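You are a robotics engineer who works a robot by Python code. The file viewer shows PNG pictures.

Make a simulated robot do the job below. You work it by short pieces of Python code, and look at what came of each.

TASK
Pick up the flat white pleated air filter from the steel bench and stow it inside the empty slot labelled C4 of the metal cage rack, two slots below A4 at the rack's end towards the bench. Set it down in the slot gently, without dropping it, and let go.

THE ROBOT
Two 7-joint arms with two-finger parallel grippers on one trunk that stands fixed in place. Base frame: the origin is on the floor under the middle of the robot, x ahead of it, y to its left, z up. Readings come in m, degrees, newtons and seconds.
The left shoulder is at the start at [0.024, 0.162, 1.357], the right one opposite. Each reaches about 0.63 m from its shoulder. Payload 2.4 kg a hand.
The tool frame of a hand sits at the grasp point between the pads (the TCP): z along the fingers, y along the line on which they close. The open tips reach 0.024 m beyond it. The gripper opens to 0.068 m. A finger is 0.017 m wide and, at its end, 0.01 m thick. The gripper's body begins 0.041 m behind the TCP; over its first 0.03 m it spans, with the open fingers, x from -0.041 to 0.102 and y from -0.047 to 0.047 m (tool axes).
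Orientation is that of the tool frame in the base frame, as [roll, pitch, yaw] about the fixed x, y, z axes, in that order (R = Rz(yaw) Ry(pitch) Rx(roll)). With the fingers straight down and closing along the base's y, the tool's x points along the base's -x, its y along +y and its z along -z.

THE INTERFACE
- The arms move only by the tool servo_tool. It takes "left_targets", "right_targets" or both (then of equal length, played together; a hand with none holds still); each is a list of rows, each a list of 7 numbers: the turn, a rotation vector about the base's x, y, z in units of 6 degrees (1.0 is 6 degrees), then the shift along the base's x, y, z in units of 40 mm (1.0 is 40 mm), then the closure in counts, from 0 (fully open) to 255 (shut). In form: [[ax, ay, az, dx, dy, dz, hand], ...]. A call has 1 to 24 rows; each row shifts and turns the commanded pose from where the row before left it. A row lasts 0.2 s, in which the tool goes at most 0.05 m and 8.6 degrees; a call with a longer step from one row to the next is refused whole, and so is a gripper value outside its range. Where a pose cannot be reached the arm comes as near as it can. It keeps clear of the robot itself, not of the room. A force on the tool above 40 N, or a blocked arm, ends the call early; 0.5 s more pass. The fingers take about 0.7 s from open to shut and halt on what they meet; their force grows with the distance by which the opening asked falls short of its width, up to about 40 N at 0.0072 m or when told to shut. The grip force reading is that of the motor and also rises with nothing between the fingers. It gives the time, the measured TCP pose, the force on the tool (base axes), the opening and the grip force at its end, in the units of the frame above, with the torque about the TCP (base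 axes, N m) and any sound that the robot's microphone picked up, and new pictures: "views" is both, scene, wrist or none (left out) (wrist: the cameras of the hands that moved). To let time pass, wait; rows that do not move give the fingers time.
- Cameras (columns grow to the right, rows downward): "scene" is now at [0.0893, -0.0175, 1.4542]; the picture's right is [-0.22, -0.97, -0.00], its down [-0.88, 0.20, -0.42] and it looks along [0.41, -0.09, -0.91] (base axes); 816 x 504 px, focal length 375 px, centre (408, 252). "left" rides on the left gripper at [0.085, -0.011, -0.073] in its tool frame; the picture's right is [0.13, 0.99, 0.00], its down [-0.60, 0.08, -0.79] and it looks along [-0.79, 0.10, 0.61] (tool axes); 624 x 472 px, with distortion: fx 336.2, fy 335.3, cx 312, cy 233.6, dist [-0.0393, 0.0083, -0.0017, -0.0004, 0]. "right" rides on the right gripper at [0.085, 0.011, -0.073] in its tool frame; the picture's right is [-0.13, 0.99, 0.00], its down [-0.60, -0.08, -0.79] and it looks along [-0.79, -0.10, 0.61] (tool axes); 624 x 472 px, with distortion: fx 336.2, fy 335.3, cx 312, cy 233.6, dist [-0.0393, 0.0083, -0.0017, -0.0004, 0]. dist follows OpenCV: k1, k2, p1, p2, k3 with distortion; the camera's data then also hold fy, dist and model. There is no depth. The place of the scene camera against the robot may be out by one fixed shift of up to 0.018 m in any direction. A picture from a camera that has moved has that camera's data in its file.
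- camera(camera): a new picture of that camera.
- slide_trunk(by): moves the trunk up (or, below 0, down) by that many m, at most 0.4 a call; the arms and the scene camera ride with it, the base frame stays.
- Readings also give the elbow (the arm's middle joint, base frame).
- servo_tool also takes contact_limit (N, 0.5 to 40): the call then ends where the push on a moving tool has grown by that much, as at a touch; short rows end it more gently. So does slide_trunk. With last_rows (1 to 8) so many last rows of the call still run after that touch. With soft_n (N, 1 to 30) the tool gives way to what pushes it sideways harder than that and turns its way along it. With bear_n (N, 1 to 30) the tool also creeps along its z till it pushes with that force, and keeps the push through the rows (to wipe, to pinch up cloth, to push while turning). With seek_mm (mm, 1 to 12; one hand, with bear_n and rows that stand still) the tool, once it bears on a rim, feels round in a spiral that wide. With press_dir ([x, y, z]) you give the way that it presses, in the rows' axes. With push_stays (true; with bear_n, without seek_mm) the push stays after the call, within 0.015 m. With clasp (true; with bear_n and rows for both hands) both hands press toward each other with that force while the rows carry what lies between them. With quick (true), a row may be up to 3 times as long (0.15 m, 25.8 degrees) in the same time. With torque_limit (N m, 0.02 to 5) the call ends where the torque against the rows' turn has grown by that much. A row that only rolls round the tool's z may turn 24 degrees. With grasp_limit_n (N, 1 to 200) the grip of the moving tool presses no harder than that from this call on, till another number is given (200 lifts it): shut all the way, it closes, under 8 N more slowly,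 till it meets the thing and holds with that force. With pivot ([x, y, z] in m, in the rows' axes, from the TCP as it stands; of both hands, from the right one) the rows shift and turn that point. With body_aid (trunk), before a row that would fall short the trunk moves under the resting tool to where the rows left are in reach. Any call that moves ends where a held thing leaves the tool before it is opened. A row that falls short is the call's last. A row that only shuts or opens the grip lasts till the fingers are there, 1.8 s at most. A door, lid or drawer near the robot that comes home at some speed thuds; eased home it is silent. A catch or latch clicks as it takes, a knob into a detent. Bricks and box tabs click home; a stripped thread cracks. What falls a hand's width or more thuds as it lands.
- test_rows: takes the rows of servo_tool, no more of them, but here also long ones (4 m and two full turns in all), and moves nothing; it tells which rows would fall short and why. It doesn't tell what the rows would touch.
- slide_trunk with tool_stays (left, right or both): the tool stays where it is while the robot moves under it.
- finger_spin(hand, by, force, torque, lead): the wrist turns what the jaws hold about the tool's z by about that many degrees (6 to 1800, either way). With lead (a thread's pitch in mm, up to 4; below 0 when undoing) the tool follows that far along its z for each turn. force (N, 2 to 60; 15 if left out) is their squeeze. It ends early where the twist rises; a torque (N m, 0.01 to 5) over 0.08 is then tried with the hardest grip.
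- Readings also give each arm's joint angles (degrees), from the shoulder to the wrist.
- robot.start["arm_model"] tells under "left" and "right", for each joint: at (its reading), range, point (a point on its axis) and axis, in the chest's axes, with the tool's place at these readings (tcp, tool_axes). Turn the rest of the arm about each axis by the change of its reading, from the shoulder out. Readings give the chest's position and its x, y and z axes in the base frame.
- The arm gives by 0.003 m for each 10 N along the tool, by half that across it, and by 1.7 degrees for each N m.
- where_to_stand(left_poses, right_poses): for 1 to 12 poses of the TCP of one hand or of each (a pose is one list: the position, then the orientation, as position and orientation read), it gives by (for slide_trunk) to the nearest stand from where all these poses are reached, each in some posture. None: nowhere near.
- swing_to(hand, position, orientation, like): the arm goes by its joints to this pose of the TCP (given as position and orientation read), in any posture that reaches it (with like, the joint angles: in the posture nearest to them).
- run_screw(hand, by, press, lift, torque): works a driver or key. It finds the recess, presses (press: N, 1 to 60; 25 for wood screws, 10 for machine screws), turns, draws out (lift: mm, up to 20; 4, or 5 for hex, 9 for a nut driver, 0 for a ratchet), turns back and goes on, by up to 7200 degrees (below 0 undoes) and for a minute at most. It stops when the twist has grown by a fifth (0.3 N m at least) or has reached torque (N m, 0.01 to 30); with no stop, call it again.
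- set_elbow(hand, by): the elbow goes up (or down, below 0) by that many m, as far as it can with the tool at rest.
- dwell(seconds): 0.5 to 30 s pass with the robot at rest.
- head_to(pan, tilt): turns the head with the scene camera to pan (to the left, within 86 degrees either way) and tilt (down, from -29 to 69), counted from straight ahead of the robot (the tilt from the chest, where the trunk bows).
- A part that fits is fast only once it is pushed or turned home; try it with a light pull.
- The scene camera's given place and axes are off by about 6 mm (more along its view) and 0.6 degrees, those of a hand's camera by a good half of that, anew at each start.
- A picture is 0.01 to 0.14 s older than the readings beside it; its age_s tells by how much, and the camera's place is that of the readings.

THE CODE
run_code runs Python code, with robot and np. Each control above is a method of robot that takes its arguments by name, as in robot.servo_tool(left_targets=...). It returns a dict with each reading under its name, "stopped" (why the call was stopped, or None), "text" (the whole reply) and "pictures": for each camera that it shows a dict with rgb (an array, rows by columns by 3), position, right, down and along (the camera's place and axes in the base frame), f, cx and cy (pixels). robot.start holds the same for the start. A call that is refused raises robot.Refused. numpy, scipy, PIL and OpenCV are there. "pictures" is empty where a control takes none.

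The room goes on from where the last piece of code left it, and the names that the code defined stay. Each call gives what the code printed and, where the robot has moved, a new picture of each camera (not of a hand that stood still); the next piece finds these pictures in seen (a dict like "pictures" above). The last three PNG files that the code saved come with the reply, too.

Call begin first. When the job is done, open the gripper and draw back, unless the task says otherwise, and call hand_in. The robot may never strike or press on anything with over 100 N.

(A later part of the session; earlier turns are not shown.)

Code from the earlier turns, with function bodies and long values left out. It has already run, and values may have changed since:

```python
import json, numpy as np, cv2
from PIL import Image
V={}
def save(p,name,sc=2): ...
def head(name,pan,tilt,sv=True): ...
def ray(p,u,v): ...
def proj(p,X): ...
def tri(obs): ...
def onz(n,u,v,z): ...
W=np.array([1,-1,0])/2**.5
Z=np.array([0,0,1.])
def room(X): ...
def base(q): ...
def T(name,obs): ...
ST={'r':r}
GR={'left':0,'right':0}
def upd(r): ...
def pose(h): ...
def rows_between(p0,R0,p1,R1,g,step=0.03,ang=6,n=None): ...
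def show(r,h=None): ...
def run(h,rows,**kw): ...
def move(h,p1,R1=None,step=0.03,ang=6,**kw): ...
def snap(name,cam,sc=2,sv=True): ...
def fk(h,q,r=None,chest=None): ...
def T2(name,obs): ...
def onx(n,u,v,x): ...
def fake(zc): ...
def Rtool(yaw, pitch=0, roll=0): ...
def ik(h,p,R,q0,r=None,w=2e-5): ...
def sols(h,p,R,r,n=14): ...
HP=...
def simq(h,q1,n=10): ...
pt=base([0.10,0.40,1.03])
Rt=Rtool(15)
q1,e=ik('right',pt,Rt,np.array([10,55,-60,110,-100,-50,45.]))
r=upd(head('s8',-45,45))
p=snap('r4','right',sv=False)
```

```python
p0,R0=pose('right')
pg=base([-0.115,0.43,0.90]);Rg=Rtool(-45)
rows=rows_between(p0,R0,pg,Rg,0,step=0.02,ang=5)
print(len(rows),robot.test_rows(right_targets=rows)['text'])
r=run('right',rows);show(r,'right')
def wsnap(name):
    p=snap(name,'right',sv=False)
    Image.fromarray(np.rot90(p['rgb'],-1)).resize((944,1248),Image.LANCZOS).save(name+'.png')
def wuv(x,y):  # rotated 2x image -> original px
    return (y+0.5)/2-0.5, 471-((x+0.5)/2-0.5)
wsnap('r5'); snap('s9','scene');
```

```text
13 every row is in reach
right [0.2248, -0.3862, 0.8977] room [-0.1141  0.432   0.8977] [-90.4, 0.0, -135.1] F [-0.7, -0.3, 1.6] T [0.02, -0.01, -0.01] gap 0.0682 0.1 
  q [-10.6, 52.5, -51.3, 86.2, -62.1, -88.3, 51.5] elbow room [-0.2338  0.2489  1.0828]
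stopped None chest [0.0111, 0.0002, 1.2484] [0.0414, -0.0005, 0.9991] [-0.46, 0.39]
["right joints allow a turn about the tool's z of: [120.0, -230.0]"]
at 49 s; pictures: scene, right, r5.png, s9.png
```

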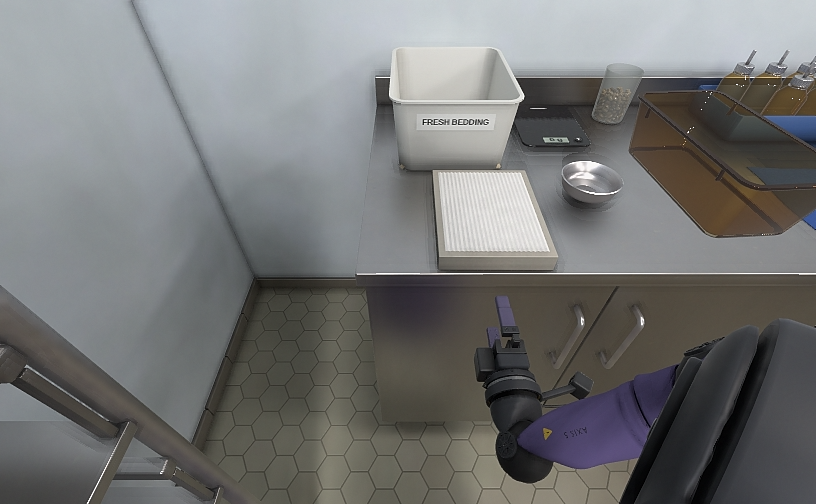

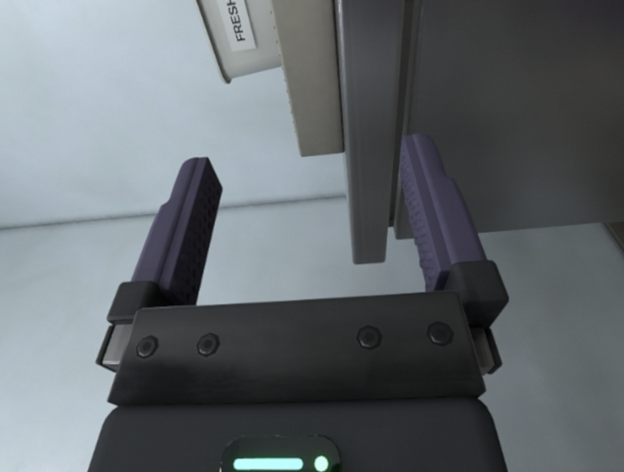

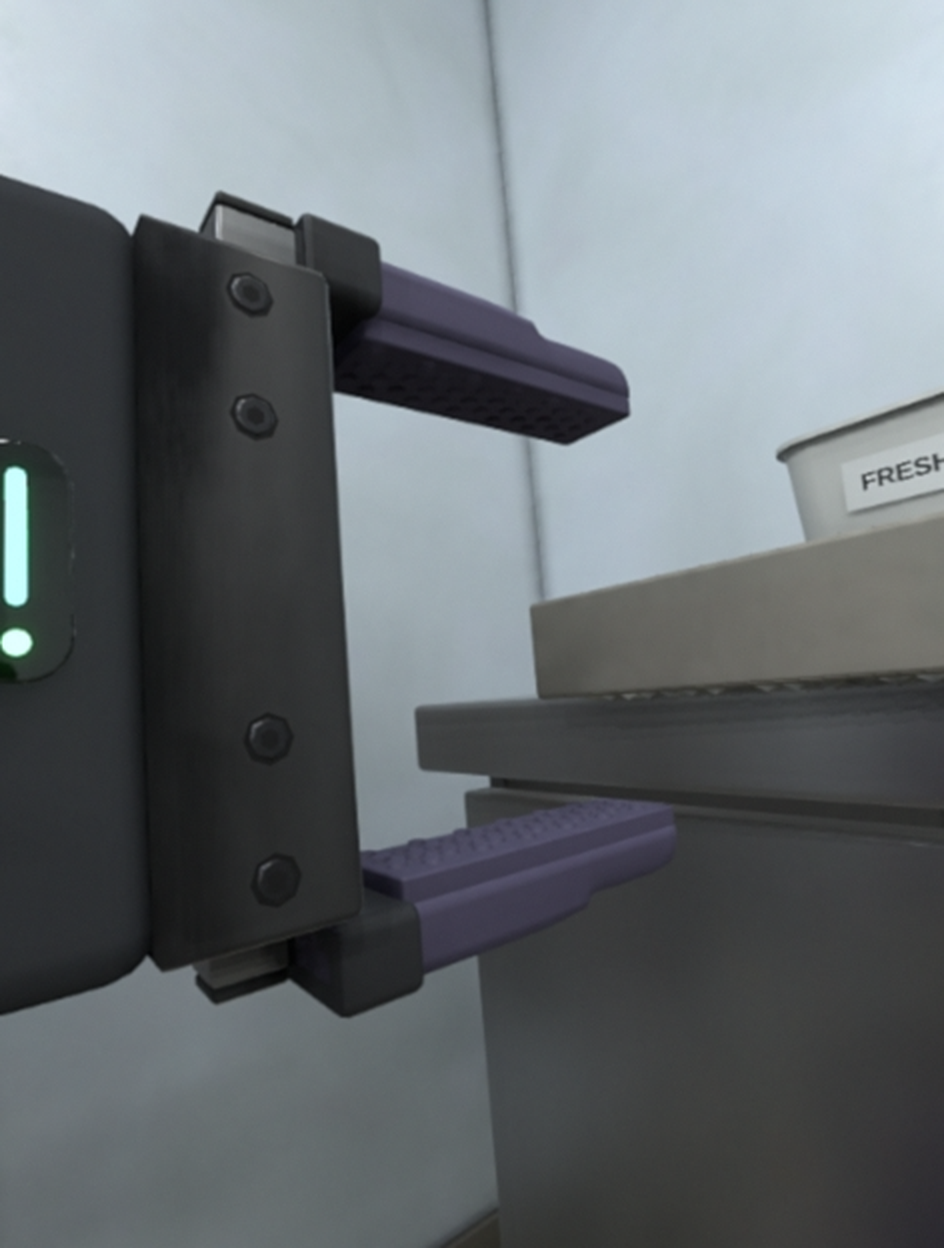

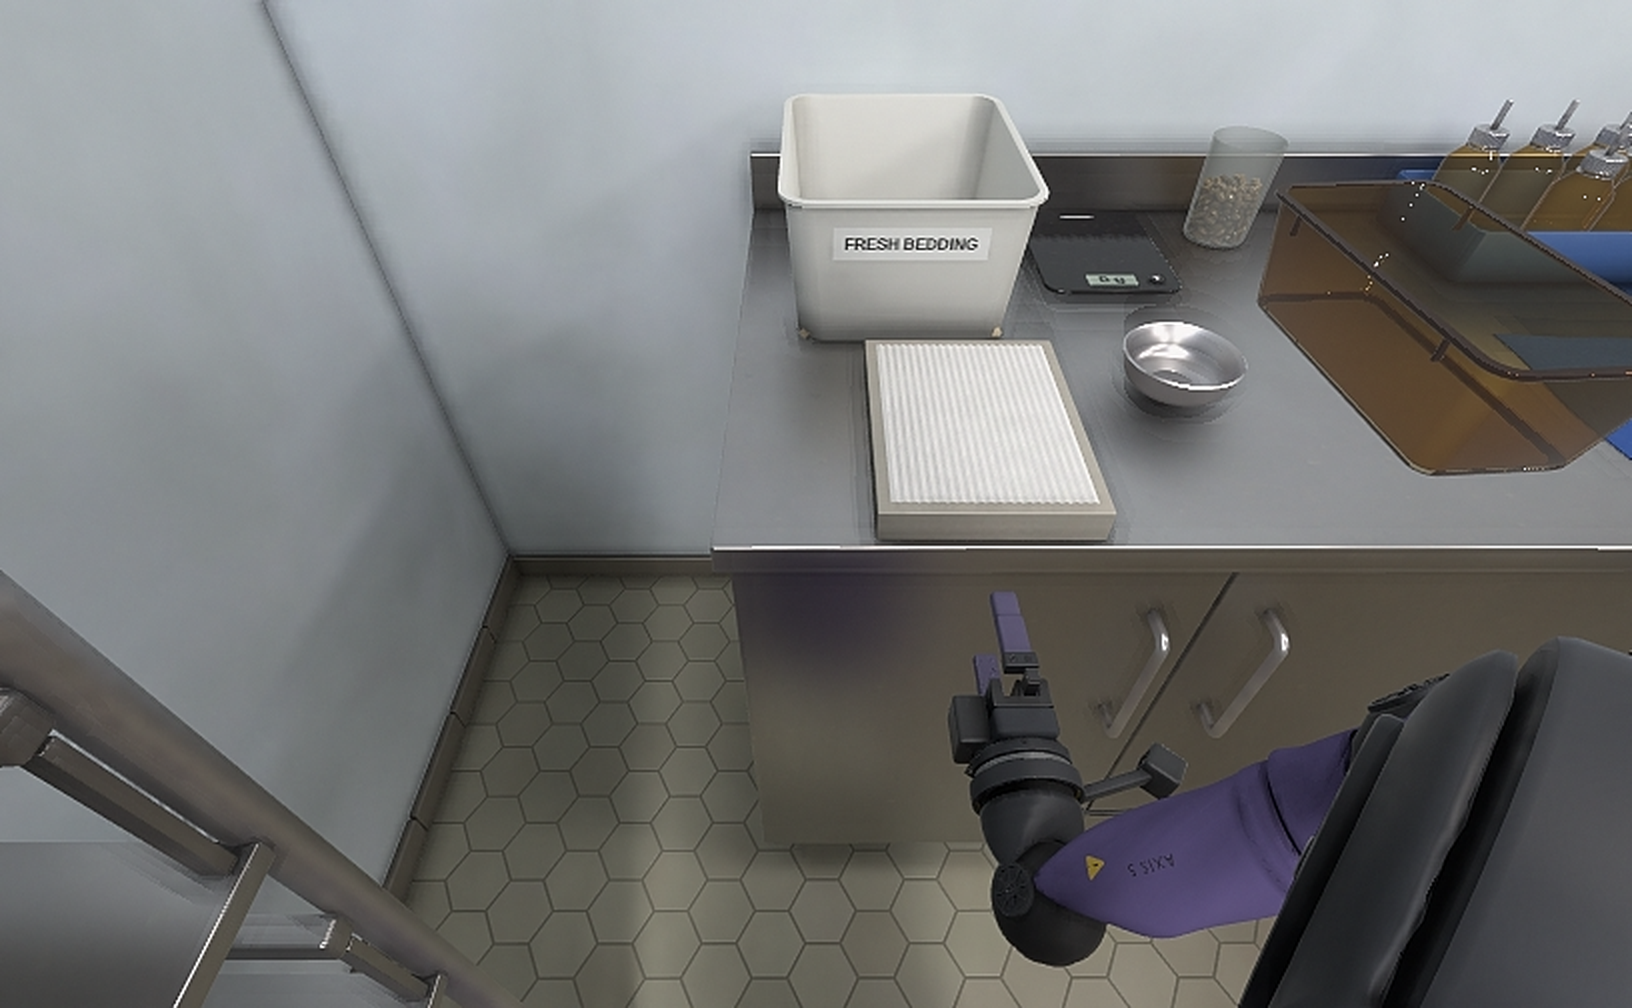

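```python
print(r['text'])
r=upd(robot.dwell(seconds=2))
a=V['s9']['rgb'].astype(int); b=snap('s10','scene',sv=False)['rgb'].astype(int)
print('diff',np.abs(a-b)[160:280,420:570].mean())
def crop(name,x0,y0,x1,y1,sc,out='crop'):
    Image.fromarray(V[name]['rgb'][y0:y1,x0:x1]).resize(((x1-x0)*sc,(y1-y0)*sc),Image.BICUBIC).save(out+'.png')
crop('s10',400,150,600,340,6)
T('NLt',[('s9',439,257),('r5',*wuv(531,605))])
T('NLb',[('s9',439,270),('r5',*wuv(538,698))])
T('bench top corner',[('s9',355.5,274),('r5',*wuv(416,706))])
T('bench low corner',[('s9',357,287),('r5',*wuv(419,768))])
for nm,uv in dict(FL=(432,170),FR=(524.5,170.5),NL=(439,257),NR=(558,257)).items():
    print(nm,room(onz('s9',*uv,0.915)))
print('upper tip',room(onz('s9',501.5,296,0.8977+0.044)))
```

```text
t: 48.4
left_position: [-0.1024, 0.2696, 0.6928]
left_orientation: [-179.9, 0.0, 134.9]
left_contact_force: [0.6, 0.8, -0.6]
left_torque: [0.01, -0.01, 0.0]
left_finger_gap: 0.0678
left_grip_force: 0.2
left_joint angles: [-43.1, 29.9, -25.7, 60.2, 2.8, -7.7, -9.2]
left_elbow: [-0.1066, 0.2727, 1.079]
right_position: [0.2248, -0.3862, 0.8977]
right_orientation: [-90.4, 0.0, -135.1]
right_contact_force: [-0.7, -0.3, 1.6]
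right_torque: [0.02, -0.01, -0.01]
right_finger_gap: 0.0682
right_grip_force: 0.1
right_joint angles: [-10.6, 52.5, -51.3, 86.2, -62.1, -88.3, 51.5]
right_elbow: [0.0107, -0.3413, 1.0828]
right joints allow a turn about the tool's z of: [120.0, -230.0]
trunk travel left (down, up): [-0.46, 0.39]
chest position: [0.0111, 0.0002, 1.2484]
chest axes: [[0.9991, 0.0, -0.0414], [0.0, 1.0, 0.0005], [0.0414, -0.0005, 0.9991]]
head pan, tilt: [-44.9, 45.0]
diff 22.310333333333332
NLt [ 0.3612 -0.3953  0.9263] room [-0.0241  0.5349  0.9263] [[-5.5, 7.4], [-13.6, -15.1]]
NLb [ 0.3591 -0.396   0.8928] room [-0.0261  0.534   0.8928] [[-5.3, 8.3], [-15.3, -17.0]]
bench top corner [ 0.4681 -0.3128  0.8823] room [0.1098 0.5522 0.8823] [[-0.1, 0.3], [-0.3, -0.4]]
bench low corner [ 0.4673 -0.3116  0.8492] room [0.1101 0.5508 0.8492] [[-0.0, 0.0], [-0.0, -0.0]]
FL [-0.0352  0.8322  0.915 ]
FR [-0.24    0.8305  0.915 ]
NL [-0.0354  0.5628  0.915 ]
NR [-0.2389  0.5631  0.915 ]
upper tip [-0.1192  0.4575  0.9417]
at 51 s; pictures: scene, crop.png
```

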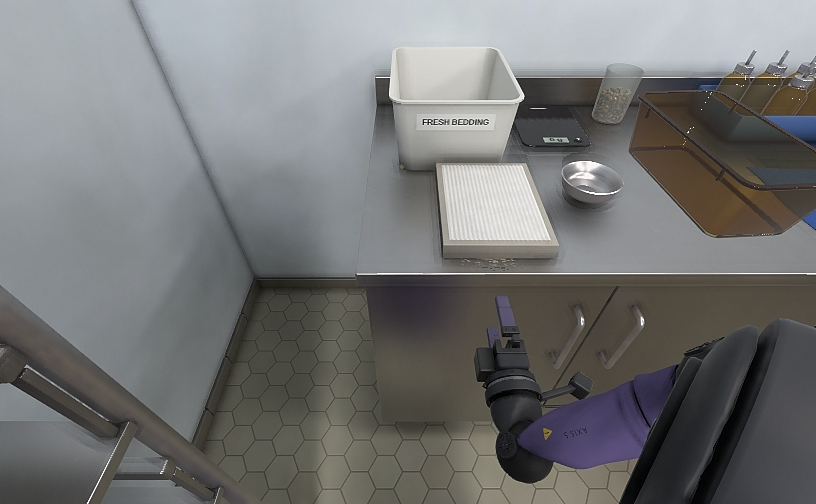

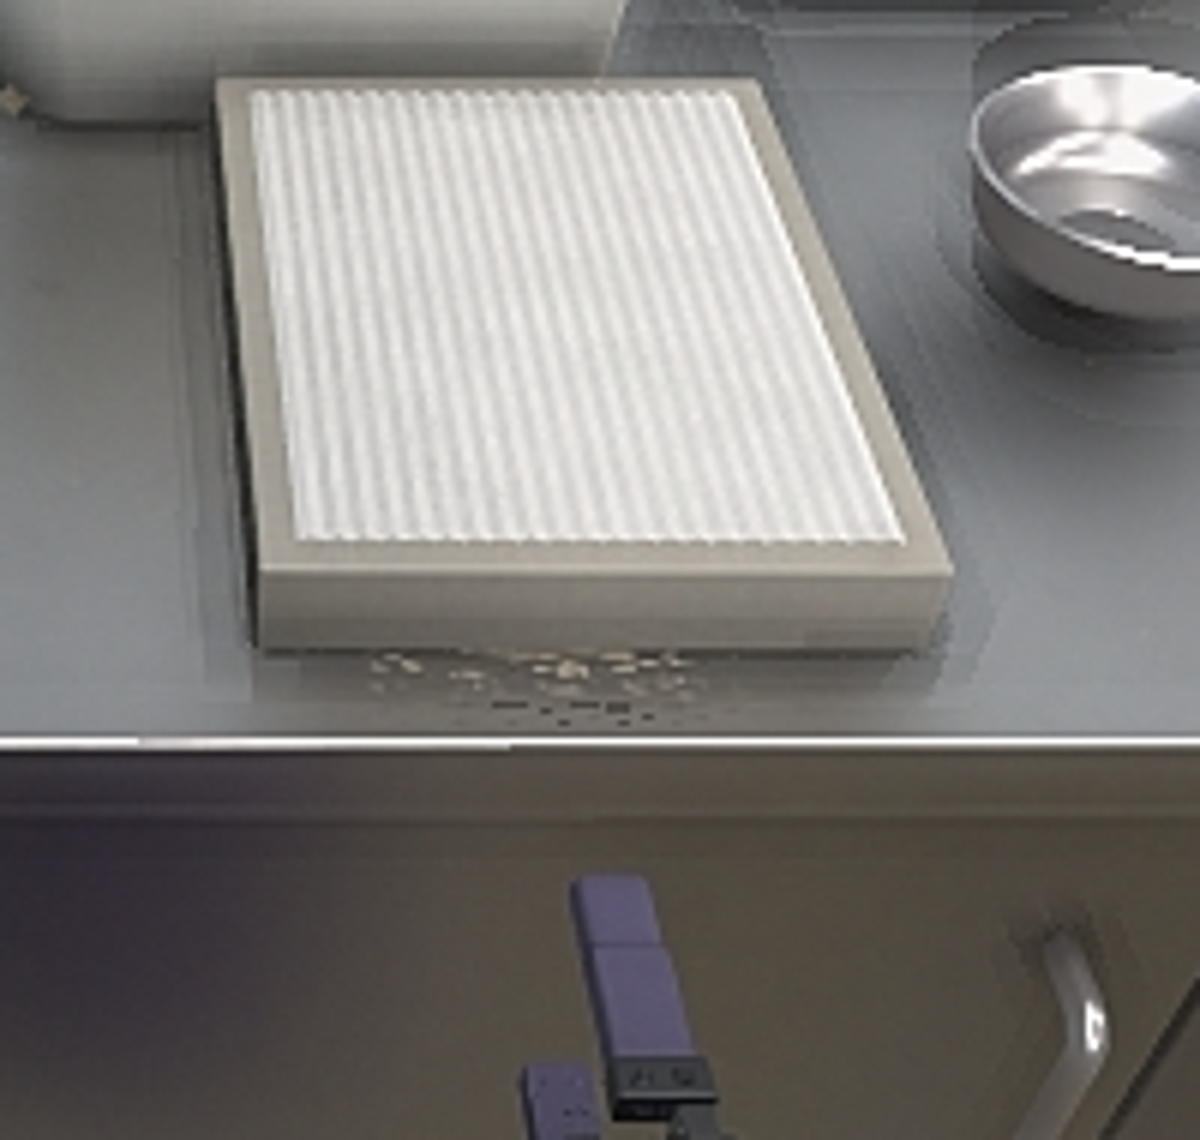

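```python
for i in range(2):
    a=V['s10']['rgb'].astype(int)
    r=upd(robot.dwell(seconds=2))
    b=snap('s10','scene',sv=False)['rgb'].astype(int)
    print('diff',np.abs(a-b)[160:280,420:570].mean(), r['t'])
crop('s10',400,150,600,340,6); wsnap('r6')
```

```text
diff 1.168648148148148 52.7
diff 1.1541296296296297 54.7
at 55 s; pictures: scene, crop.png, r6.png
```

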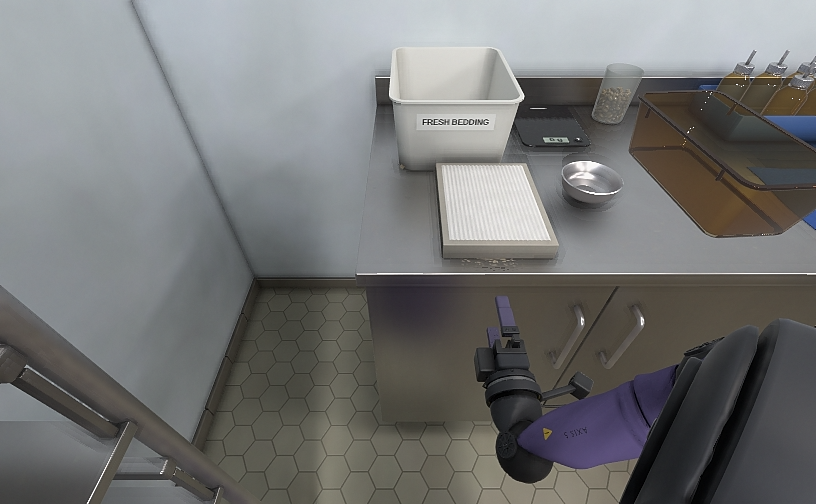

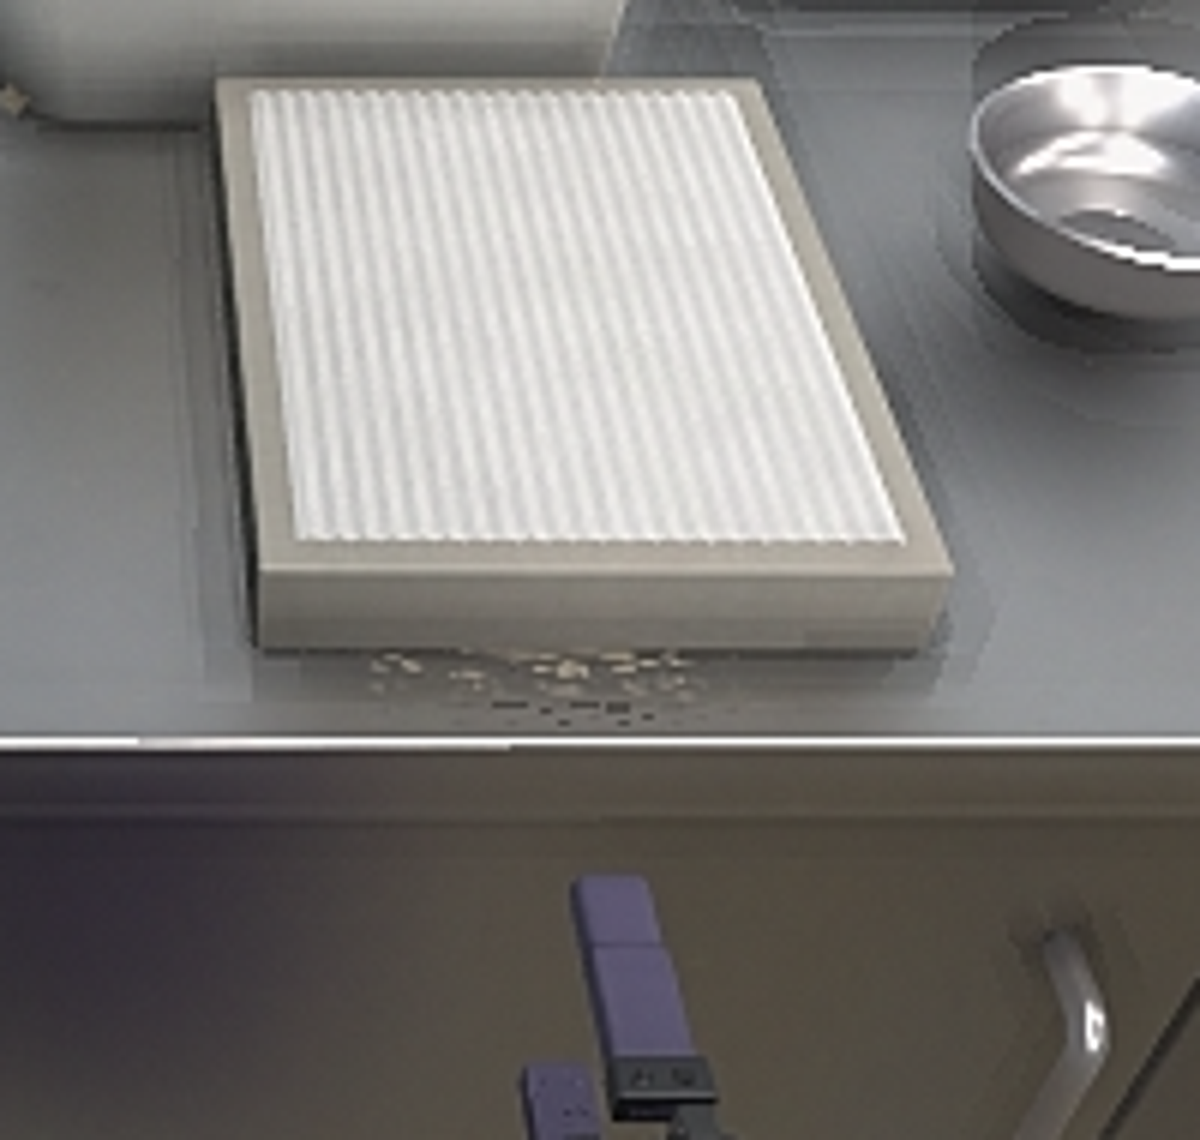

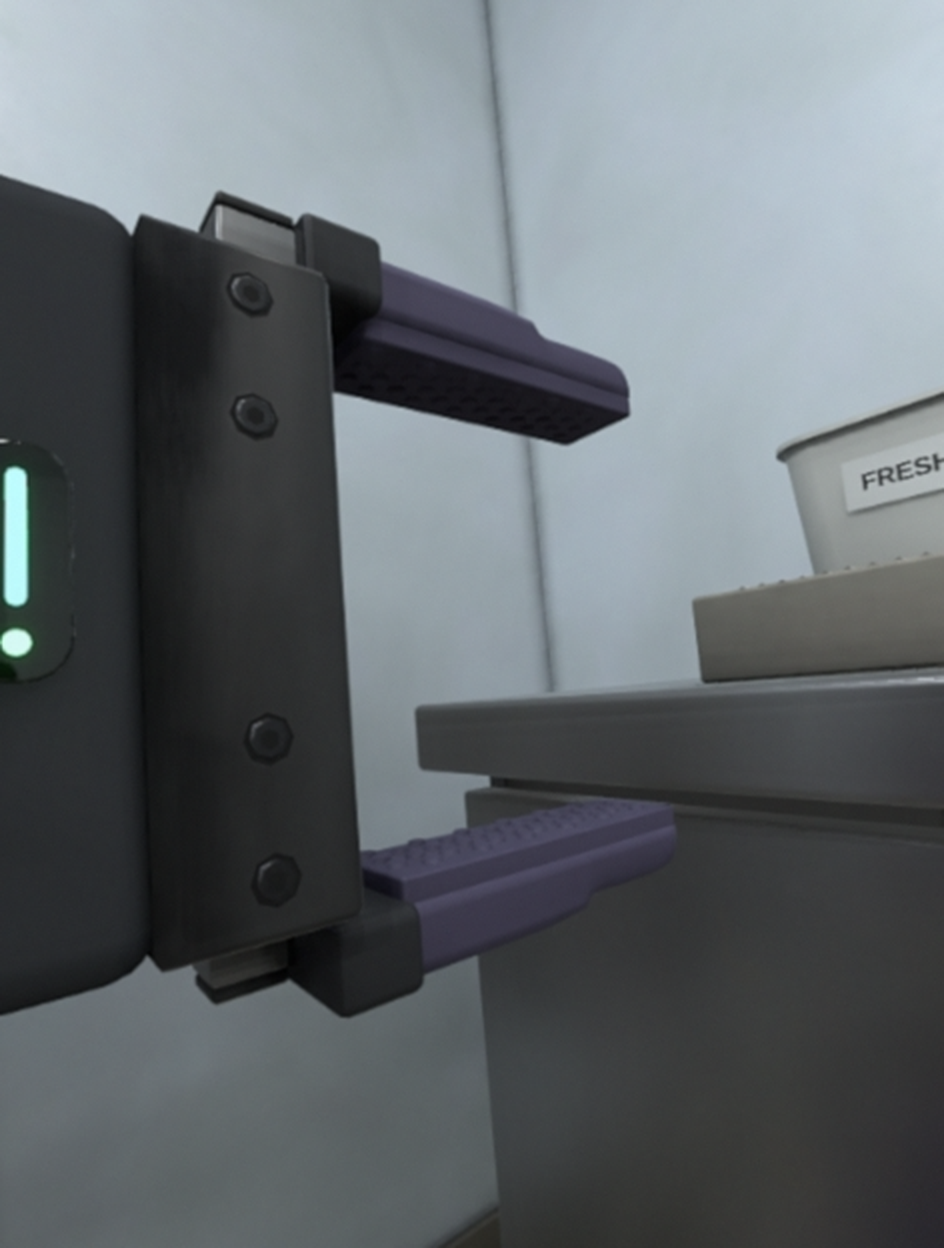

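```python
def cuv(x,y,x0=400,y0=150,sc=6): return x0+(x+0.5)/sc-0.5,y0+(y+0.5)/sc-0.5
T('NLt',[('s10',*cuv(259,570)),('r6',*wuv(693,598))])
T('NLb',[('s10',*cuv(258,648)),('r6',*wuv(702,682))])
for nm,uv in dict(FL=(217,78),FR=(755,79),NL=(259,570),NR=(953,574)).items():
    print(nm,room(onz('s10',*cuv(*uv),0.915)))
print('bench edge',room(onz('s10',*cuv(600,742),0.885)))
p0,R0=pose('right')
for pit in (45,55,65):
    Rd=Rtool(-45,pit)
    tip=base([-0.143,0.65,0.94]); pd=tip-Rd.apply([0,0,0.024])
    mid=base([-0.13,0.46,1.0])
    rows=rows_between(p0,R0,mid,Rtool(-45,pit*0.6),255,step=0.03,ang=7)+rows_between(mid,Rtool(-45,pit*0.6),pd,Rd,255,step=0.03,ang=7)+rows_between(pd,Rd,pd-0.03*Z,Rd,255)+rows_between(pd,Rd,pd-0.09*W,Rd,255)
    print(pit,len(rows),robot.test_rows(right_targets=rows)['text'])
```

```text
NLt [ 0.3872 -0.4477  0.9172] room [-0.0428  0.5903  0.9172] [[-0.4, 0.3], [-0.7, -0.9]]
NLb [ 0.3858 -0.448   0.8841] room [-0.044   0.5896  0.8841] [[-0.7, 0.7], [-1.4, -1.9]]
FL [-0.0451  0.8628  0.915 ]
FR [-0.249   0.8624  0.915 ]
NL [-0.0438  0.5935  0.915 ]
NR [-0.2478  0.5921  0.915 ]
bench edge [-0.1424  0.5526  0.885 ]
45 15 every row is in reach
55 17 every row is in reach
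65 18 every row is in reach
at 55 s; pictures: scene
```

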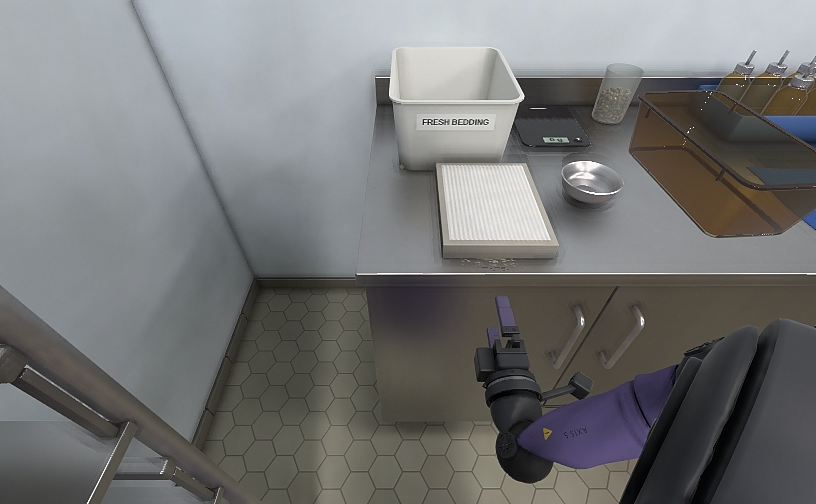

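```python
p0,R0=pose('right')
Rd=Rtool(-45,60,-90); print(Rd.as_matrix())
pd=base([-0.144,0.66,0.965])
m1=base([-0.12,0.44,0.97]);Rm1=Rtool(-45,15,-20)
m2=base([-0.135,0.54,1.0]);Rm2=Rtool(-45,45,-70)
GR['right']=90
g=GR['right']
rows=rows_between(p0,R0,m1,Rm1,g,0.02,6)+rows_between(m1,Rm1,m2,Rm2,g,0.02,6)+rows_between(m2,Rm2,pd,Rd,g,0.02,6)
t=robot.test_rows(right_targets=rows[:24])['text'];print(len(rows),t)
if 'every row' in t:
    r=run('right',rows);show(r,'right')
    snap('s11','scene')
```

```text
[[ 0.6124 -0.7071  0.3536]
 [-0.6124 -0.7071 -0.3536]
 [ 0.5    -0.     -0.866 ]]
22 every row is in reach
right [0.3628, -0.5677, 0.9668] room [-0.1449  0.658   0.9668] [-179.6, -29.8, -44.8] F [-0.4, -0.8, 0.1] T [0.01, 0.0, 0.01] gap 0.0441 0.1 
  q [59.3, 58.6, -65.8, 22.1, 85.1, -43.2, -173.5] elbow room [-0.1426  0.362   1.178 ]
stopped None chest [0.0128, -0.0029, 1.2477] [0.0425, -0.0013, 0.9991] [-0.46, 0.39]
["right joints allow a turn about the tool's z of: [360.0, 0.0]"]
at 61 s; pictures: scene, right, s11.png
```

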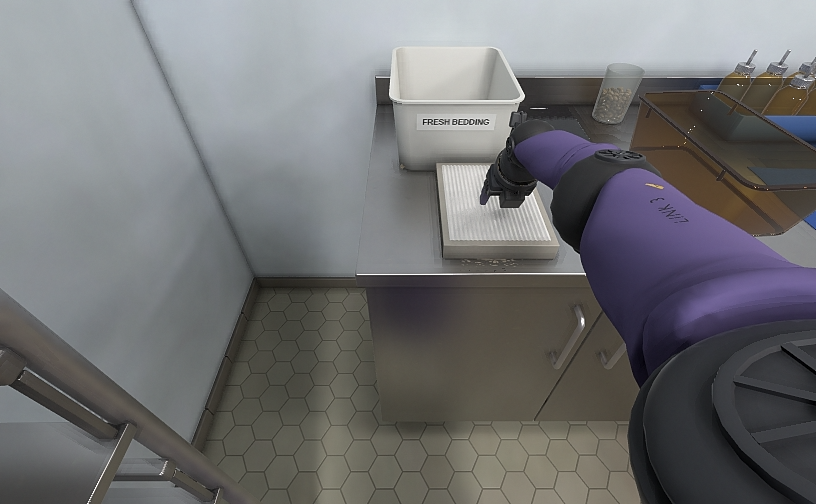

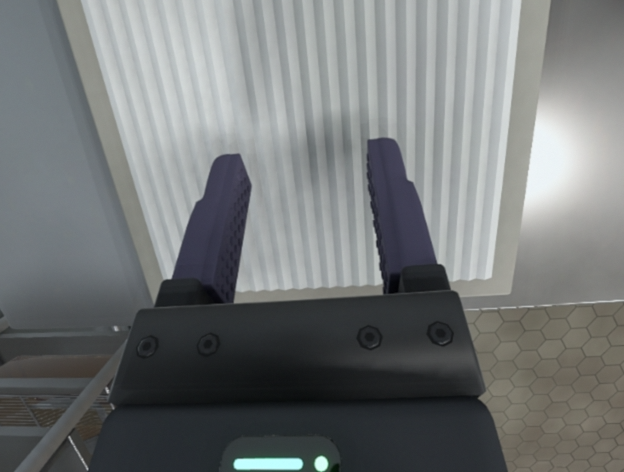

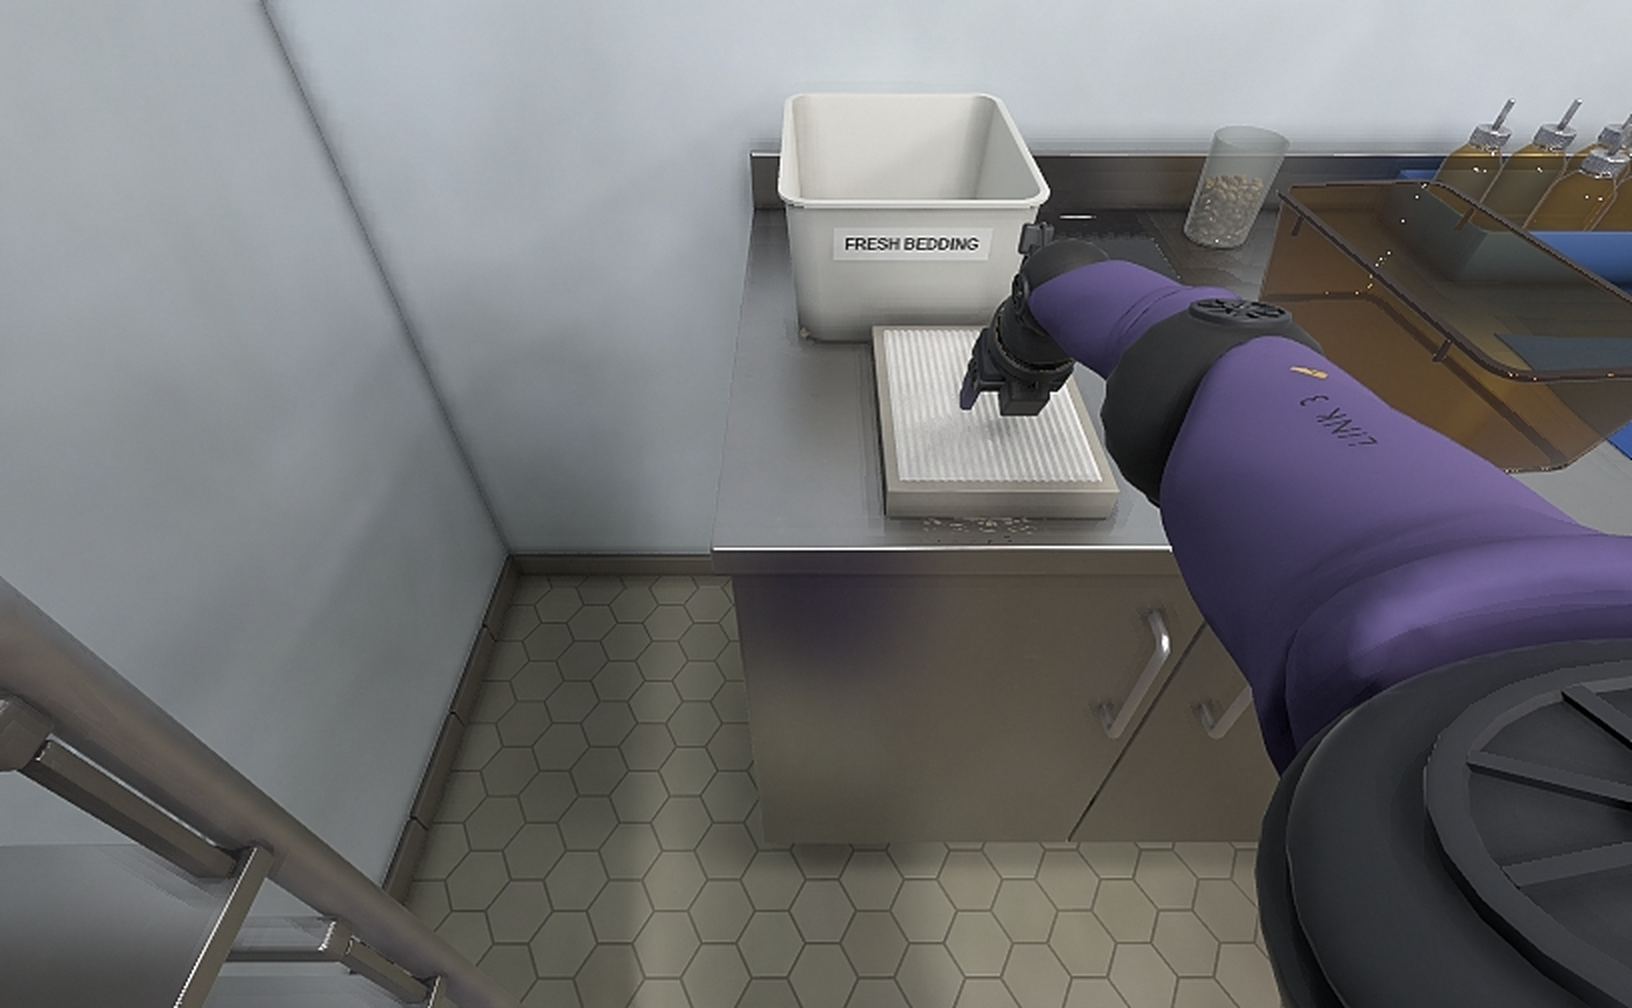

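```python
p0,R0=pose('right')
rows=rows_between(p0,R0,p0-0.03*Z,R0,g,0.01)+rows_between(p0,R0,p0-0.095*W,R0,g,0.01)
t=robot.test_rows(right_targets=rows)['text'];print(t)
r=move('right',p0-0.017*Z,step=0.006,contact_limit=3);show(r,'right')
if not r['stopped']:
    r=move('right',pose('right')[0]-0.018*Z,step=0.001,contact_limit=2.5);show(r,'right')
```

```text
right hand would fall short: row 2, 4 (row 2: joint 7 at its end (1 is at the shoulder); short by 0.009 m and 0.0 degrees; another posture of the arm reaches the last pose; with body_aid the robot looks for a place from which the rows are in reach)
right [0.3606, -0.5663, 0.9617] room [-0.1455  0.6554  0.9617] [-179.6, -29.7, -44.8] F [-0.6, 0.0, 0.4] T [0.0, 0.0, 0.02] gap 0.0441 0.0 
  q [57.7, 59.5, -66.0, 24.4, 84.9, -42.3, -171.6] elbow room [-0.1433  0.3573  1.1746]
stopped None chest [0.0127, -0.0029, 1.2477] [0.0424, -0.0014, 0.9991] [-0.461, 0.389]
['right hand out of reach, approached as far as the arm can: row 2 (row 2: joint 7 at its end (1 is at the shoulder); short by 0.007 m and 0.0 degrees)', "right joints allow a turn about the tool's z of: [340.0, 0.0]"]
right [0.3598, -0.5644, 0.946] room [-0.1447  0.6535  0.946 ] [-179.7, -30.3, -44.8] F [-0.1, 0.7, 1.3] T [-0.02, 0.01, -0.02] gap 0.0441 0.0 
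  q [55.6, 57.8, -65.8, 22.4, 86.4, -39.6, -172.5] elbow room [-0.1413  0.3594  1.1681]
stopped None chest [0.0128, -0.0029, 1.2477] [0.0425, -0.0013, 0.9991] [-0.461, 0.389]
["right joints allow a turn about the tool's z of: [350.0, 0.0]"]
at 67 s; pictures: scene, right
```

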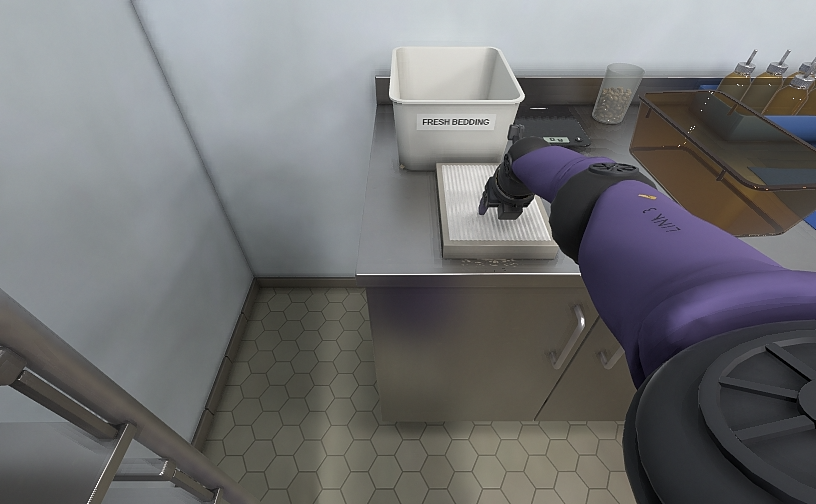

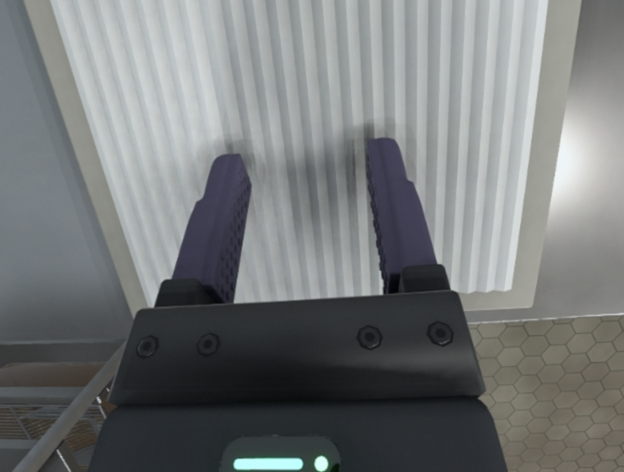

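```python
p0,R0=pose('right')
Rd=Rtool(-60,60,-90); pd=base([-0.141,0.655,0.955])
rows=rows_between(p0,R0,pd,Rd,g,0.005,3)
rows2=rows+rows_between(pd,Rd,pd-0.018*Z,Rd,g,0.006)+rows_between(pd,Rd,pd-0.095*W,Rd,g,0.01)
t=robot.test_rows(right_targets=rows2)['text'];print(t)
if 'every row' in t:
    r=run('right',rows,contact_limit=4);show(r,'right')
    r=move('right',pose('right')[0]-0.022*Z,step=0.001,contact_limit=2.5);show(r,'right')
```

```text
right hand would fall short: row 8, 10 (row 8: the arm is stretched; short by 0.004 m and 0.0 degrees; another posture of the arm reaches the last pose; with body_aid the robot looks for a place from which the rows are in reach)
at 67 s; pictures: scene
```

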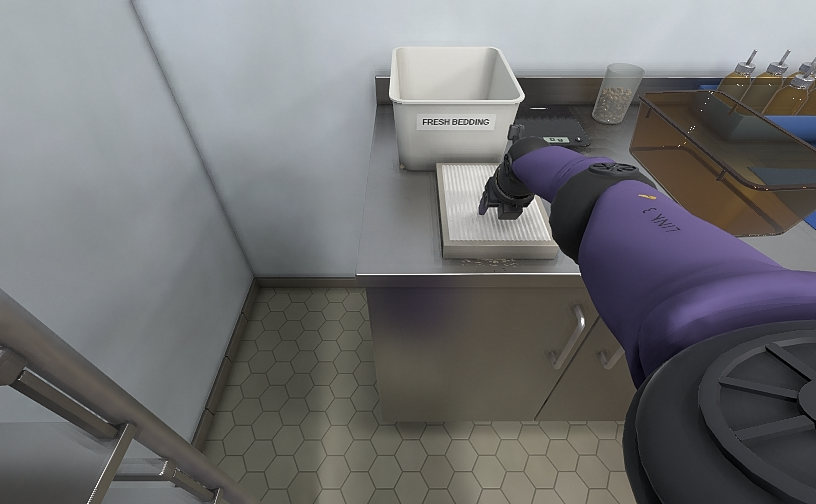

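```python
r=move('right',base([-0.141,0.635,0.975]),Rd,step=0.006,ang=3);show(r,'right')
r=upd(robot.slide_trunk(by=-0.09,tool_stays='right'));show(r)
p0,R0=pose('right')
rows=rows_between(p0,R0,pd,Rd,g,0.006,3)
rows2=rows+rows_between(pd,Rd,pd-0.018*Z,Rd,g,0.006)+rows_between(pd,Rd,pd-0.095*W,Rd,g,0.01)
t=robot.test_rows(right_targets=rows2)['text'];print(t)
```

```text
right [0.3503, -0.5494, 0.9757] room [-0.1408  0.6362  0.9757] [179.7, -30.1, -60.3] F [0.6, -0.7, -0.3] T [0.0, 0.01, 0.03] gap 0.0441 0.1 
  q [63.0, 70.4, -81.5, 51.6, 68.8, -48.2, -126.3] elbow room [-0.1815  0.3519  1.1993]
stopped None chest [0.0122, -0.0023, 1.2463] [0.0427, -0.0013, 0.9991] [-0.461, 0.389]
["right joints allow a turn about the tool's z of: [300.0, -40.0]"]
left [-0.1009, 0.27, 0.6033] room [ 0.1196 -0.2623  0.6033] [-179.9, -0.1, 134.9] F [0.0, 0.6, 0.5] T [-0.03, -0.03, -0.02] gap 0.0678 0.0 
  q [-41.9, 29.1, -25.0, 58.8, 0.1, -6.1, -7.5] elbow room [ 0.1203 -0.2637  0.9925]
right [0.3505, -0.549, 0.9756] room [-0.1404  0.636   0.9756] [179.8, -30.0, -60.3] F [0.3, 0.4, -0.7] T [0.01, 0.02, 0.0] gap 0.0441 0.0 
  q [74.2, 80.3, -74.1, 66.0, 65.2, -65.0, -128.2] elbow room [-0.2058  0.3477  1.1401]
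stopped None chest [0.0211, -0.0014, 1.1585] [0.0776, -0.0014, 0.997] [-0.371, 0.479]
every row is in reach
at 70 s; pictures: scene, right, left
```

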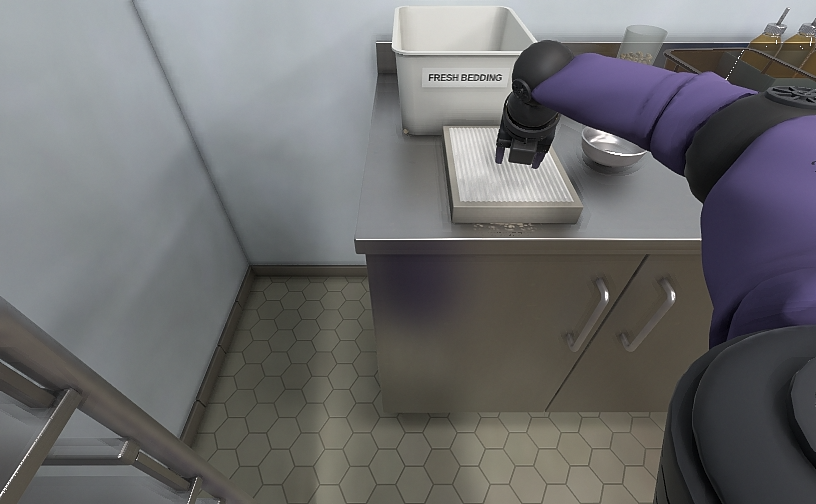

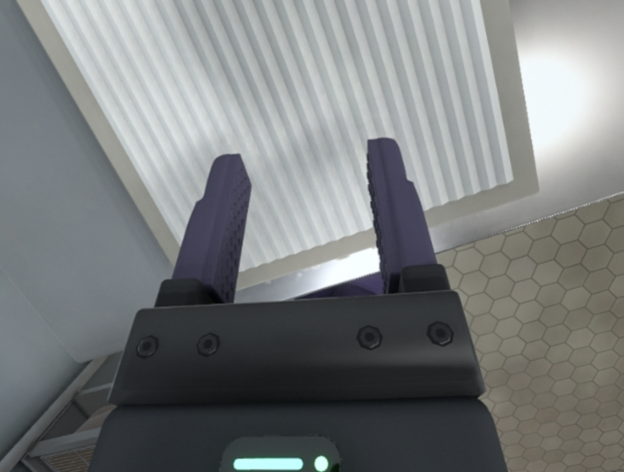

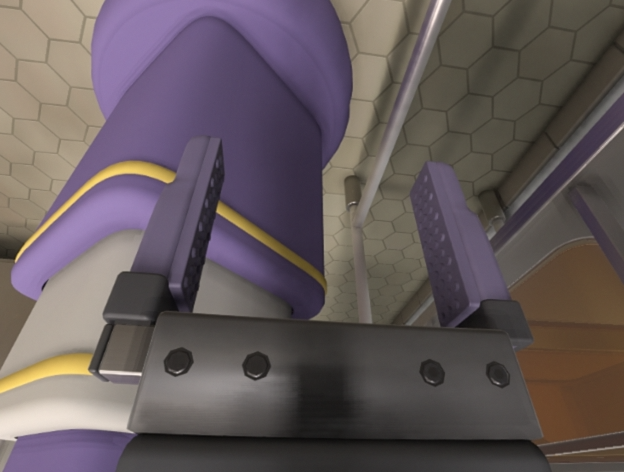

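```python
r=move('right',base([-0.142,0.662,0.952]),Rd,step=0.006,contact_limit=4);show(r,'right')
if not r['stopped']:
    r=move('right',pose('right')[0]-0.018*Z,step=0.00075,contact_limit=2.5);show(r,'right')
r=upd(robot.dwell(seconds=0.6));show(r,'right')
```

```text
right [0.3676, -0.5686, 0.9516] room [-0.1421  0.662   0.9516] [179.8, -29.7, -59.8] F [0.3, 0.1, 1.2] T [0.03, 0.0, -0.01] gap 0.0441 0.1 
  q [73.2, 70.9, -73.6, 46.9, 68.0, -59.1, -138.3] elbow room [-0.1741  0.3656  1.1246]
stopped None chest [0.0216, -0.0014, 1.1585] [0.078, -0.0015, 0.997] [-0.371, 0.479]
["right joints allow a turn about the tool's z of: [310.0, -30.0]"]
right [0.3673, -0.5693, 0.9378] room [-0.1428  0.6623  0.9378] [179.8, -29.7, -59.7] F [0.3, 0.6, 1.3] T [0.0, -0.01, 0.02] gap 0.0441 0.1 
  q [71.3, 69.3, -73.6, 44.4, 68.6, -56.8, -138.8] elbow room [-0.1674  0.3676  1.121 ]
stopped stopped in row 21 (right hand): the force on the tool changed by as much as was asked; the commanded pose now lies on the row's line, as far along as the tool got chest [0.0211, -0.0009, 1.1585] [0.0775, -0.001, 0.997] [-0.371, 0.479]
["right joints allow a turn about the tool's z of: [310.0, -30.0]", "stopped in row 21 (right hand): the force on the tool changed by as much as was asked; the commanded pose now lies on the row's line, as far along as the tool got"]
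right [0.3675, -0.5694, 0.9378] room [-0.1428  0.6625  0.9378] [179.8, -29.7, -59.7] F [-0.2, 0.1, 1.1] T [0.0, 0.01, 0.03] gap 0.0441 0.0 
  q [71.4, 69.3, -73.6, 44.3, 68.6, -56.8, -138.8] elbow room [-0.1674  0.3676  1.121 ]
stopped None chest [0.0211, -0.0011, 1.1585] [0.0776, -0.0012, 0.997] [-0.371, 0.479]
at 77 s; pictures: scene, right
```

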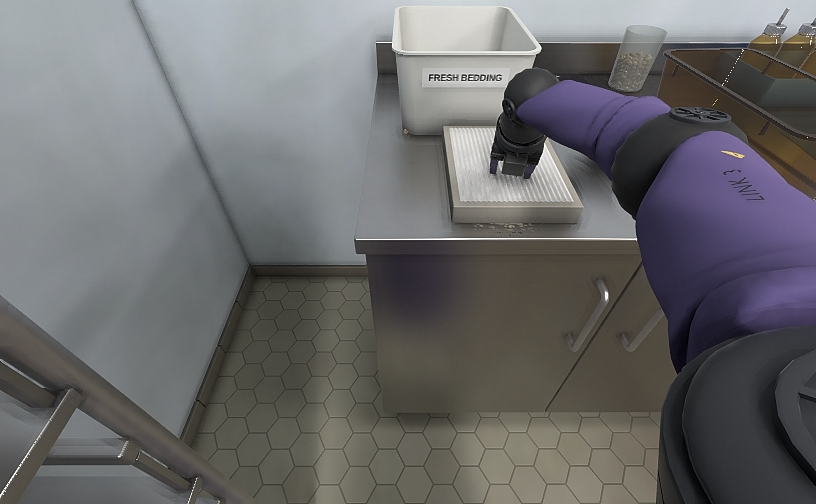

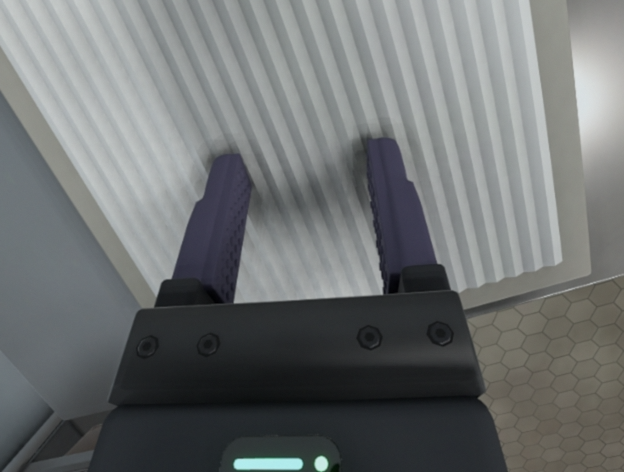

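```python
d=-W*0.003/0.04
rows=[[0,0,0,0,0,0,g]]*3+[[0,0,0,*map(float,d),g]]*10
r=run('right',rows,bear_n=4,press_dir=[0,0,-1]);show(r,'right')
snap('s12','scene',sv=False);crop('s12',420,100,620,290,6)
```

```text
right [0.3472, -0.5475, 0.9377] room [-0.1416  0.6326  0.9377] [179.9, -30.0, -60.0] F [1.2, -1.8, 4.8] T [0.03, -0.09, 0.01] gap 0.0441 0.1 
  q [67.3, 79.5, -74.9, 65.0, 65.8, -57.8, -125.4] elbow room [-0.2072  0.3493  1.1338]
stopped None chest [0.021, -0.001, 1.1585] [0.0775, -0.0011, 0.997] [-0.371, 0.479]
["right joints allow a turn about the tool's z of: [300.0, -40.0]"]
at 80 s; pictures: scene, right, crop.png
```

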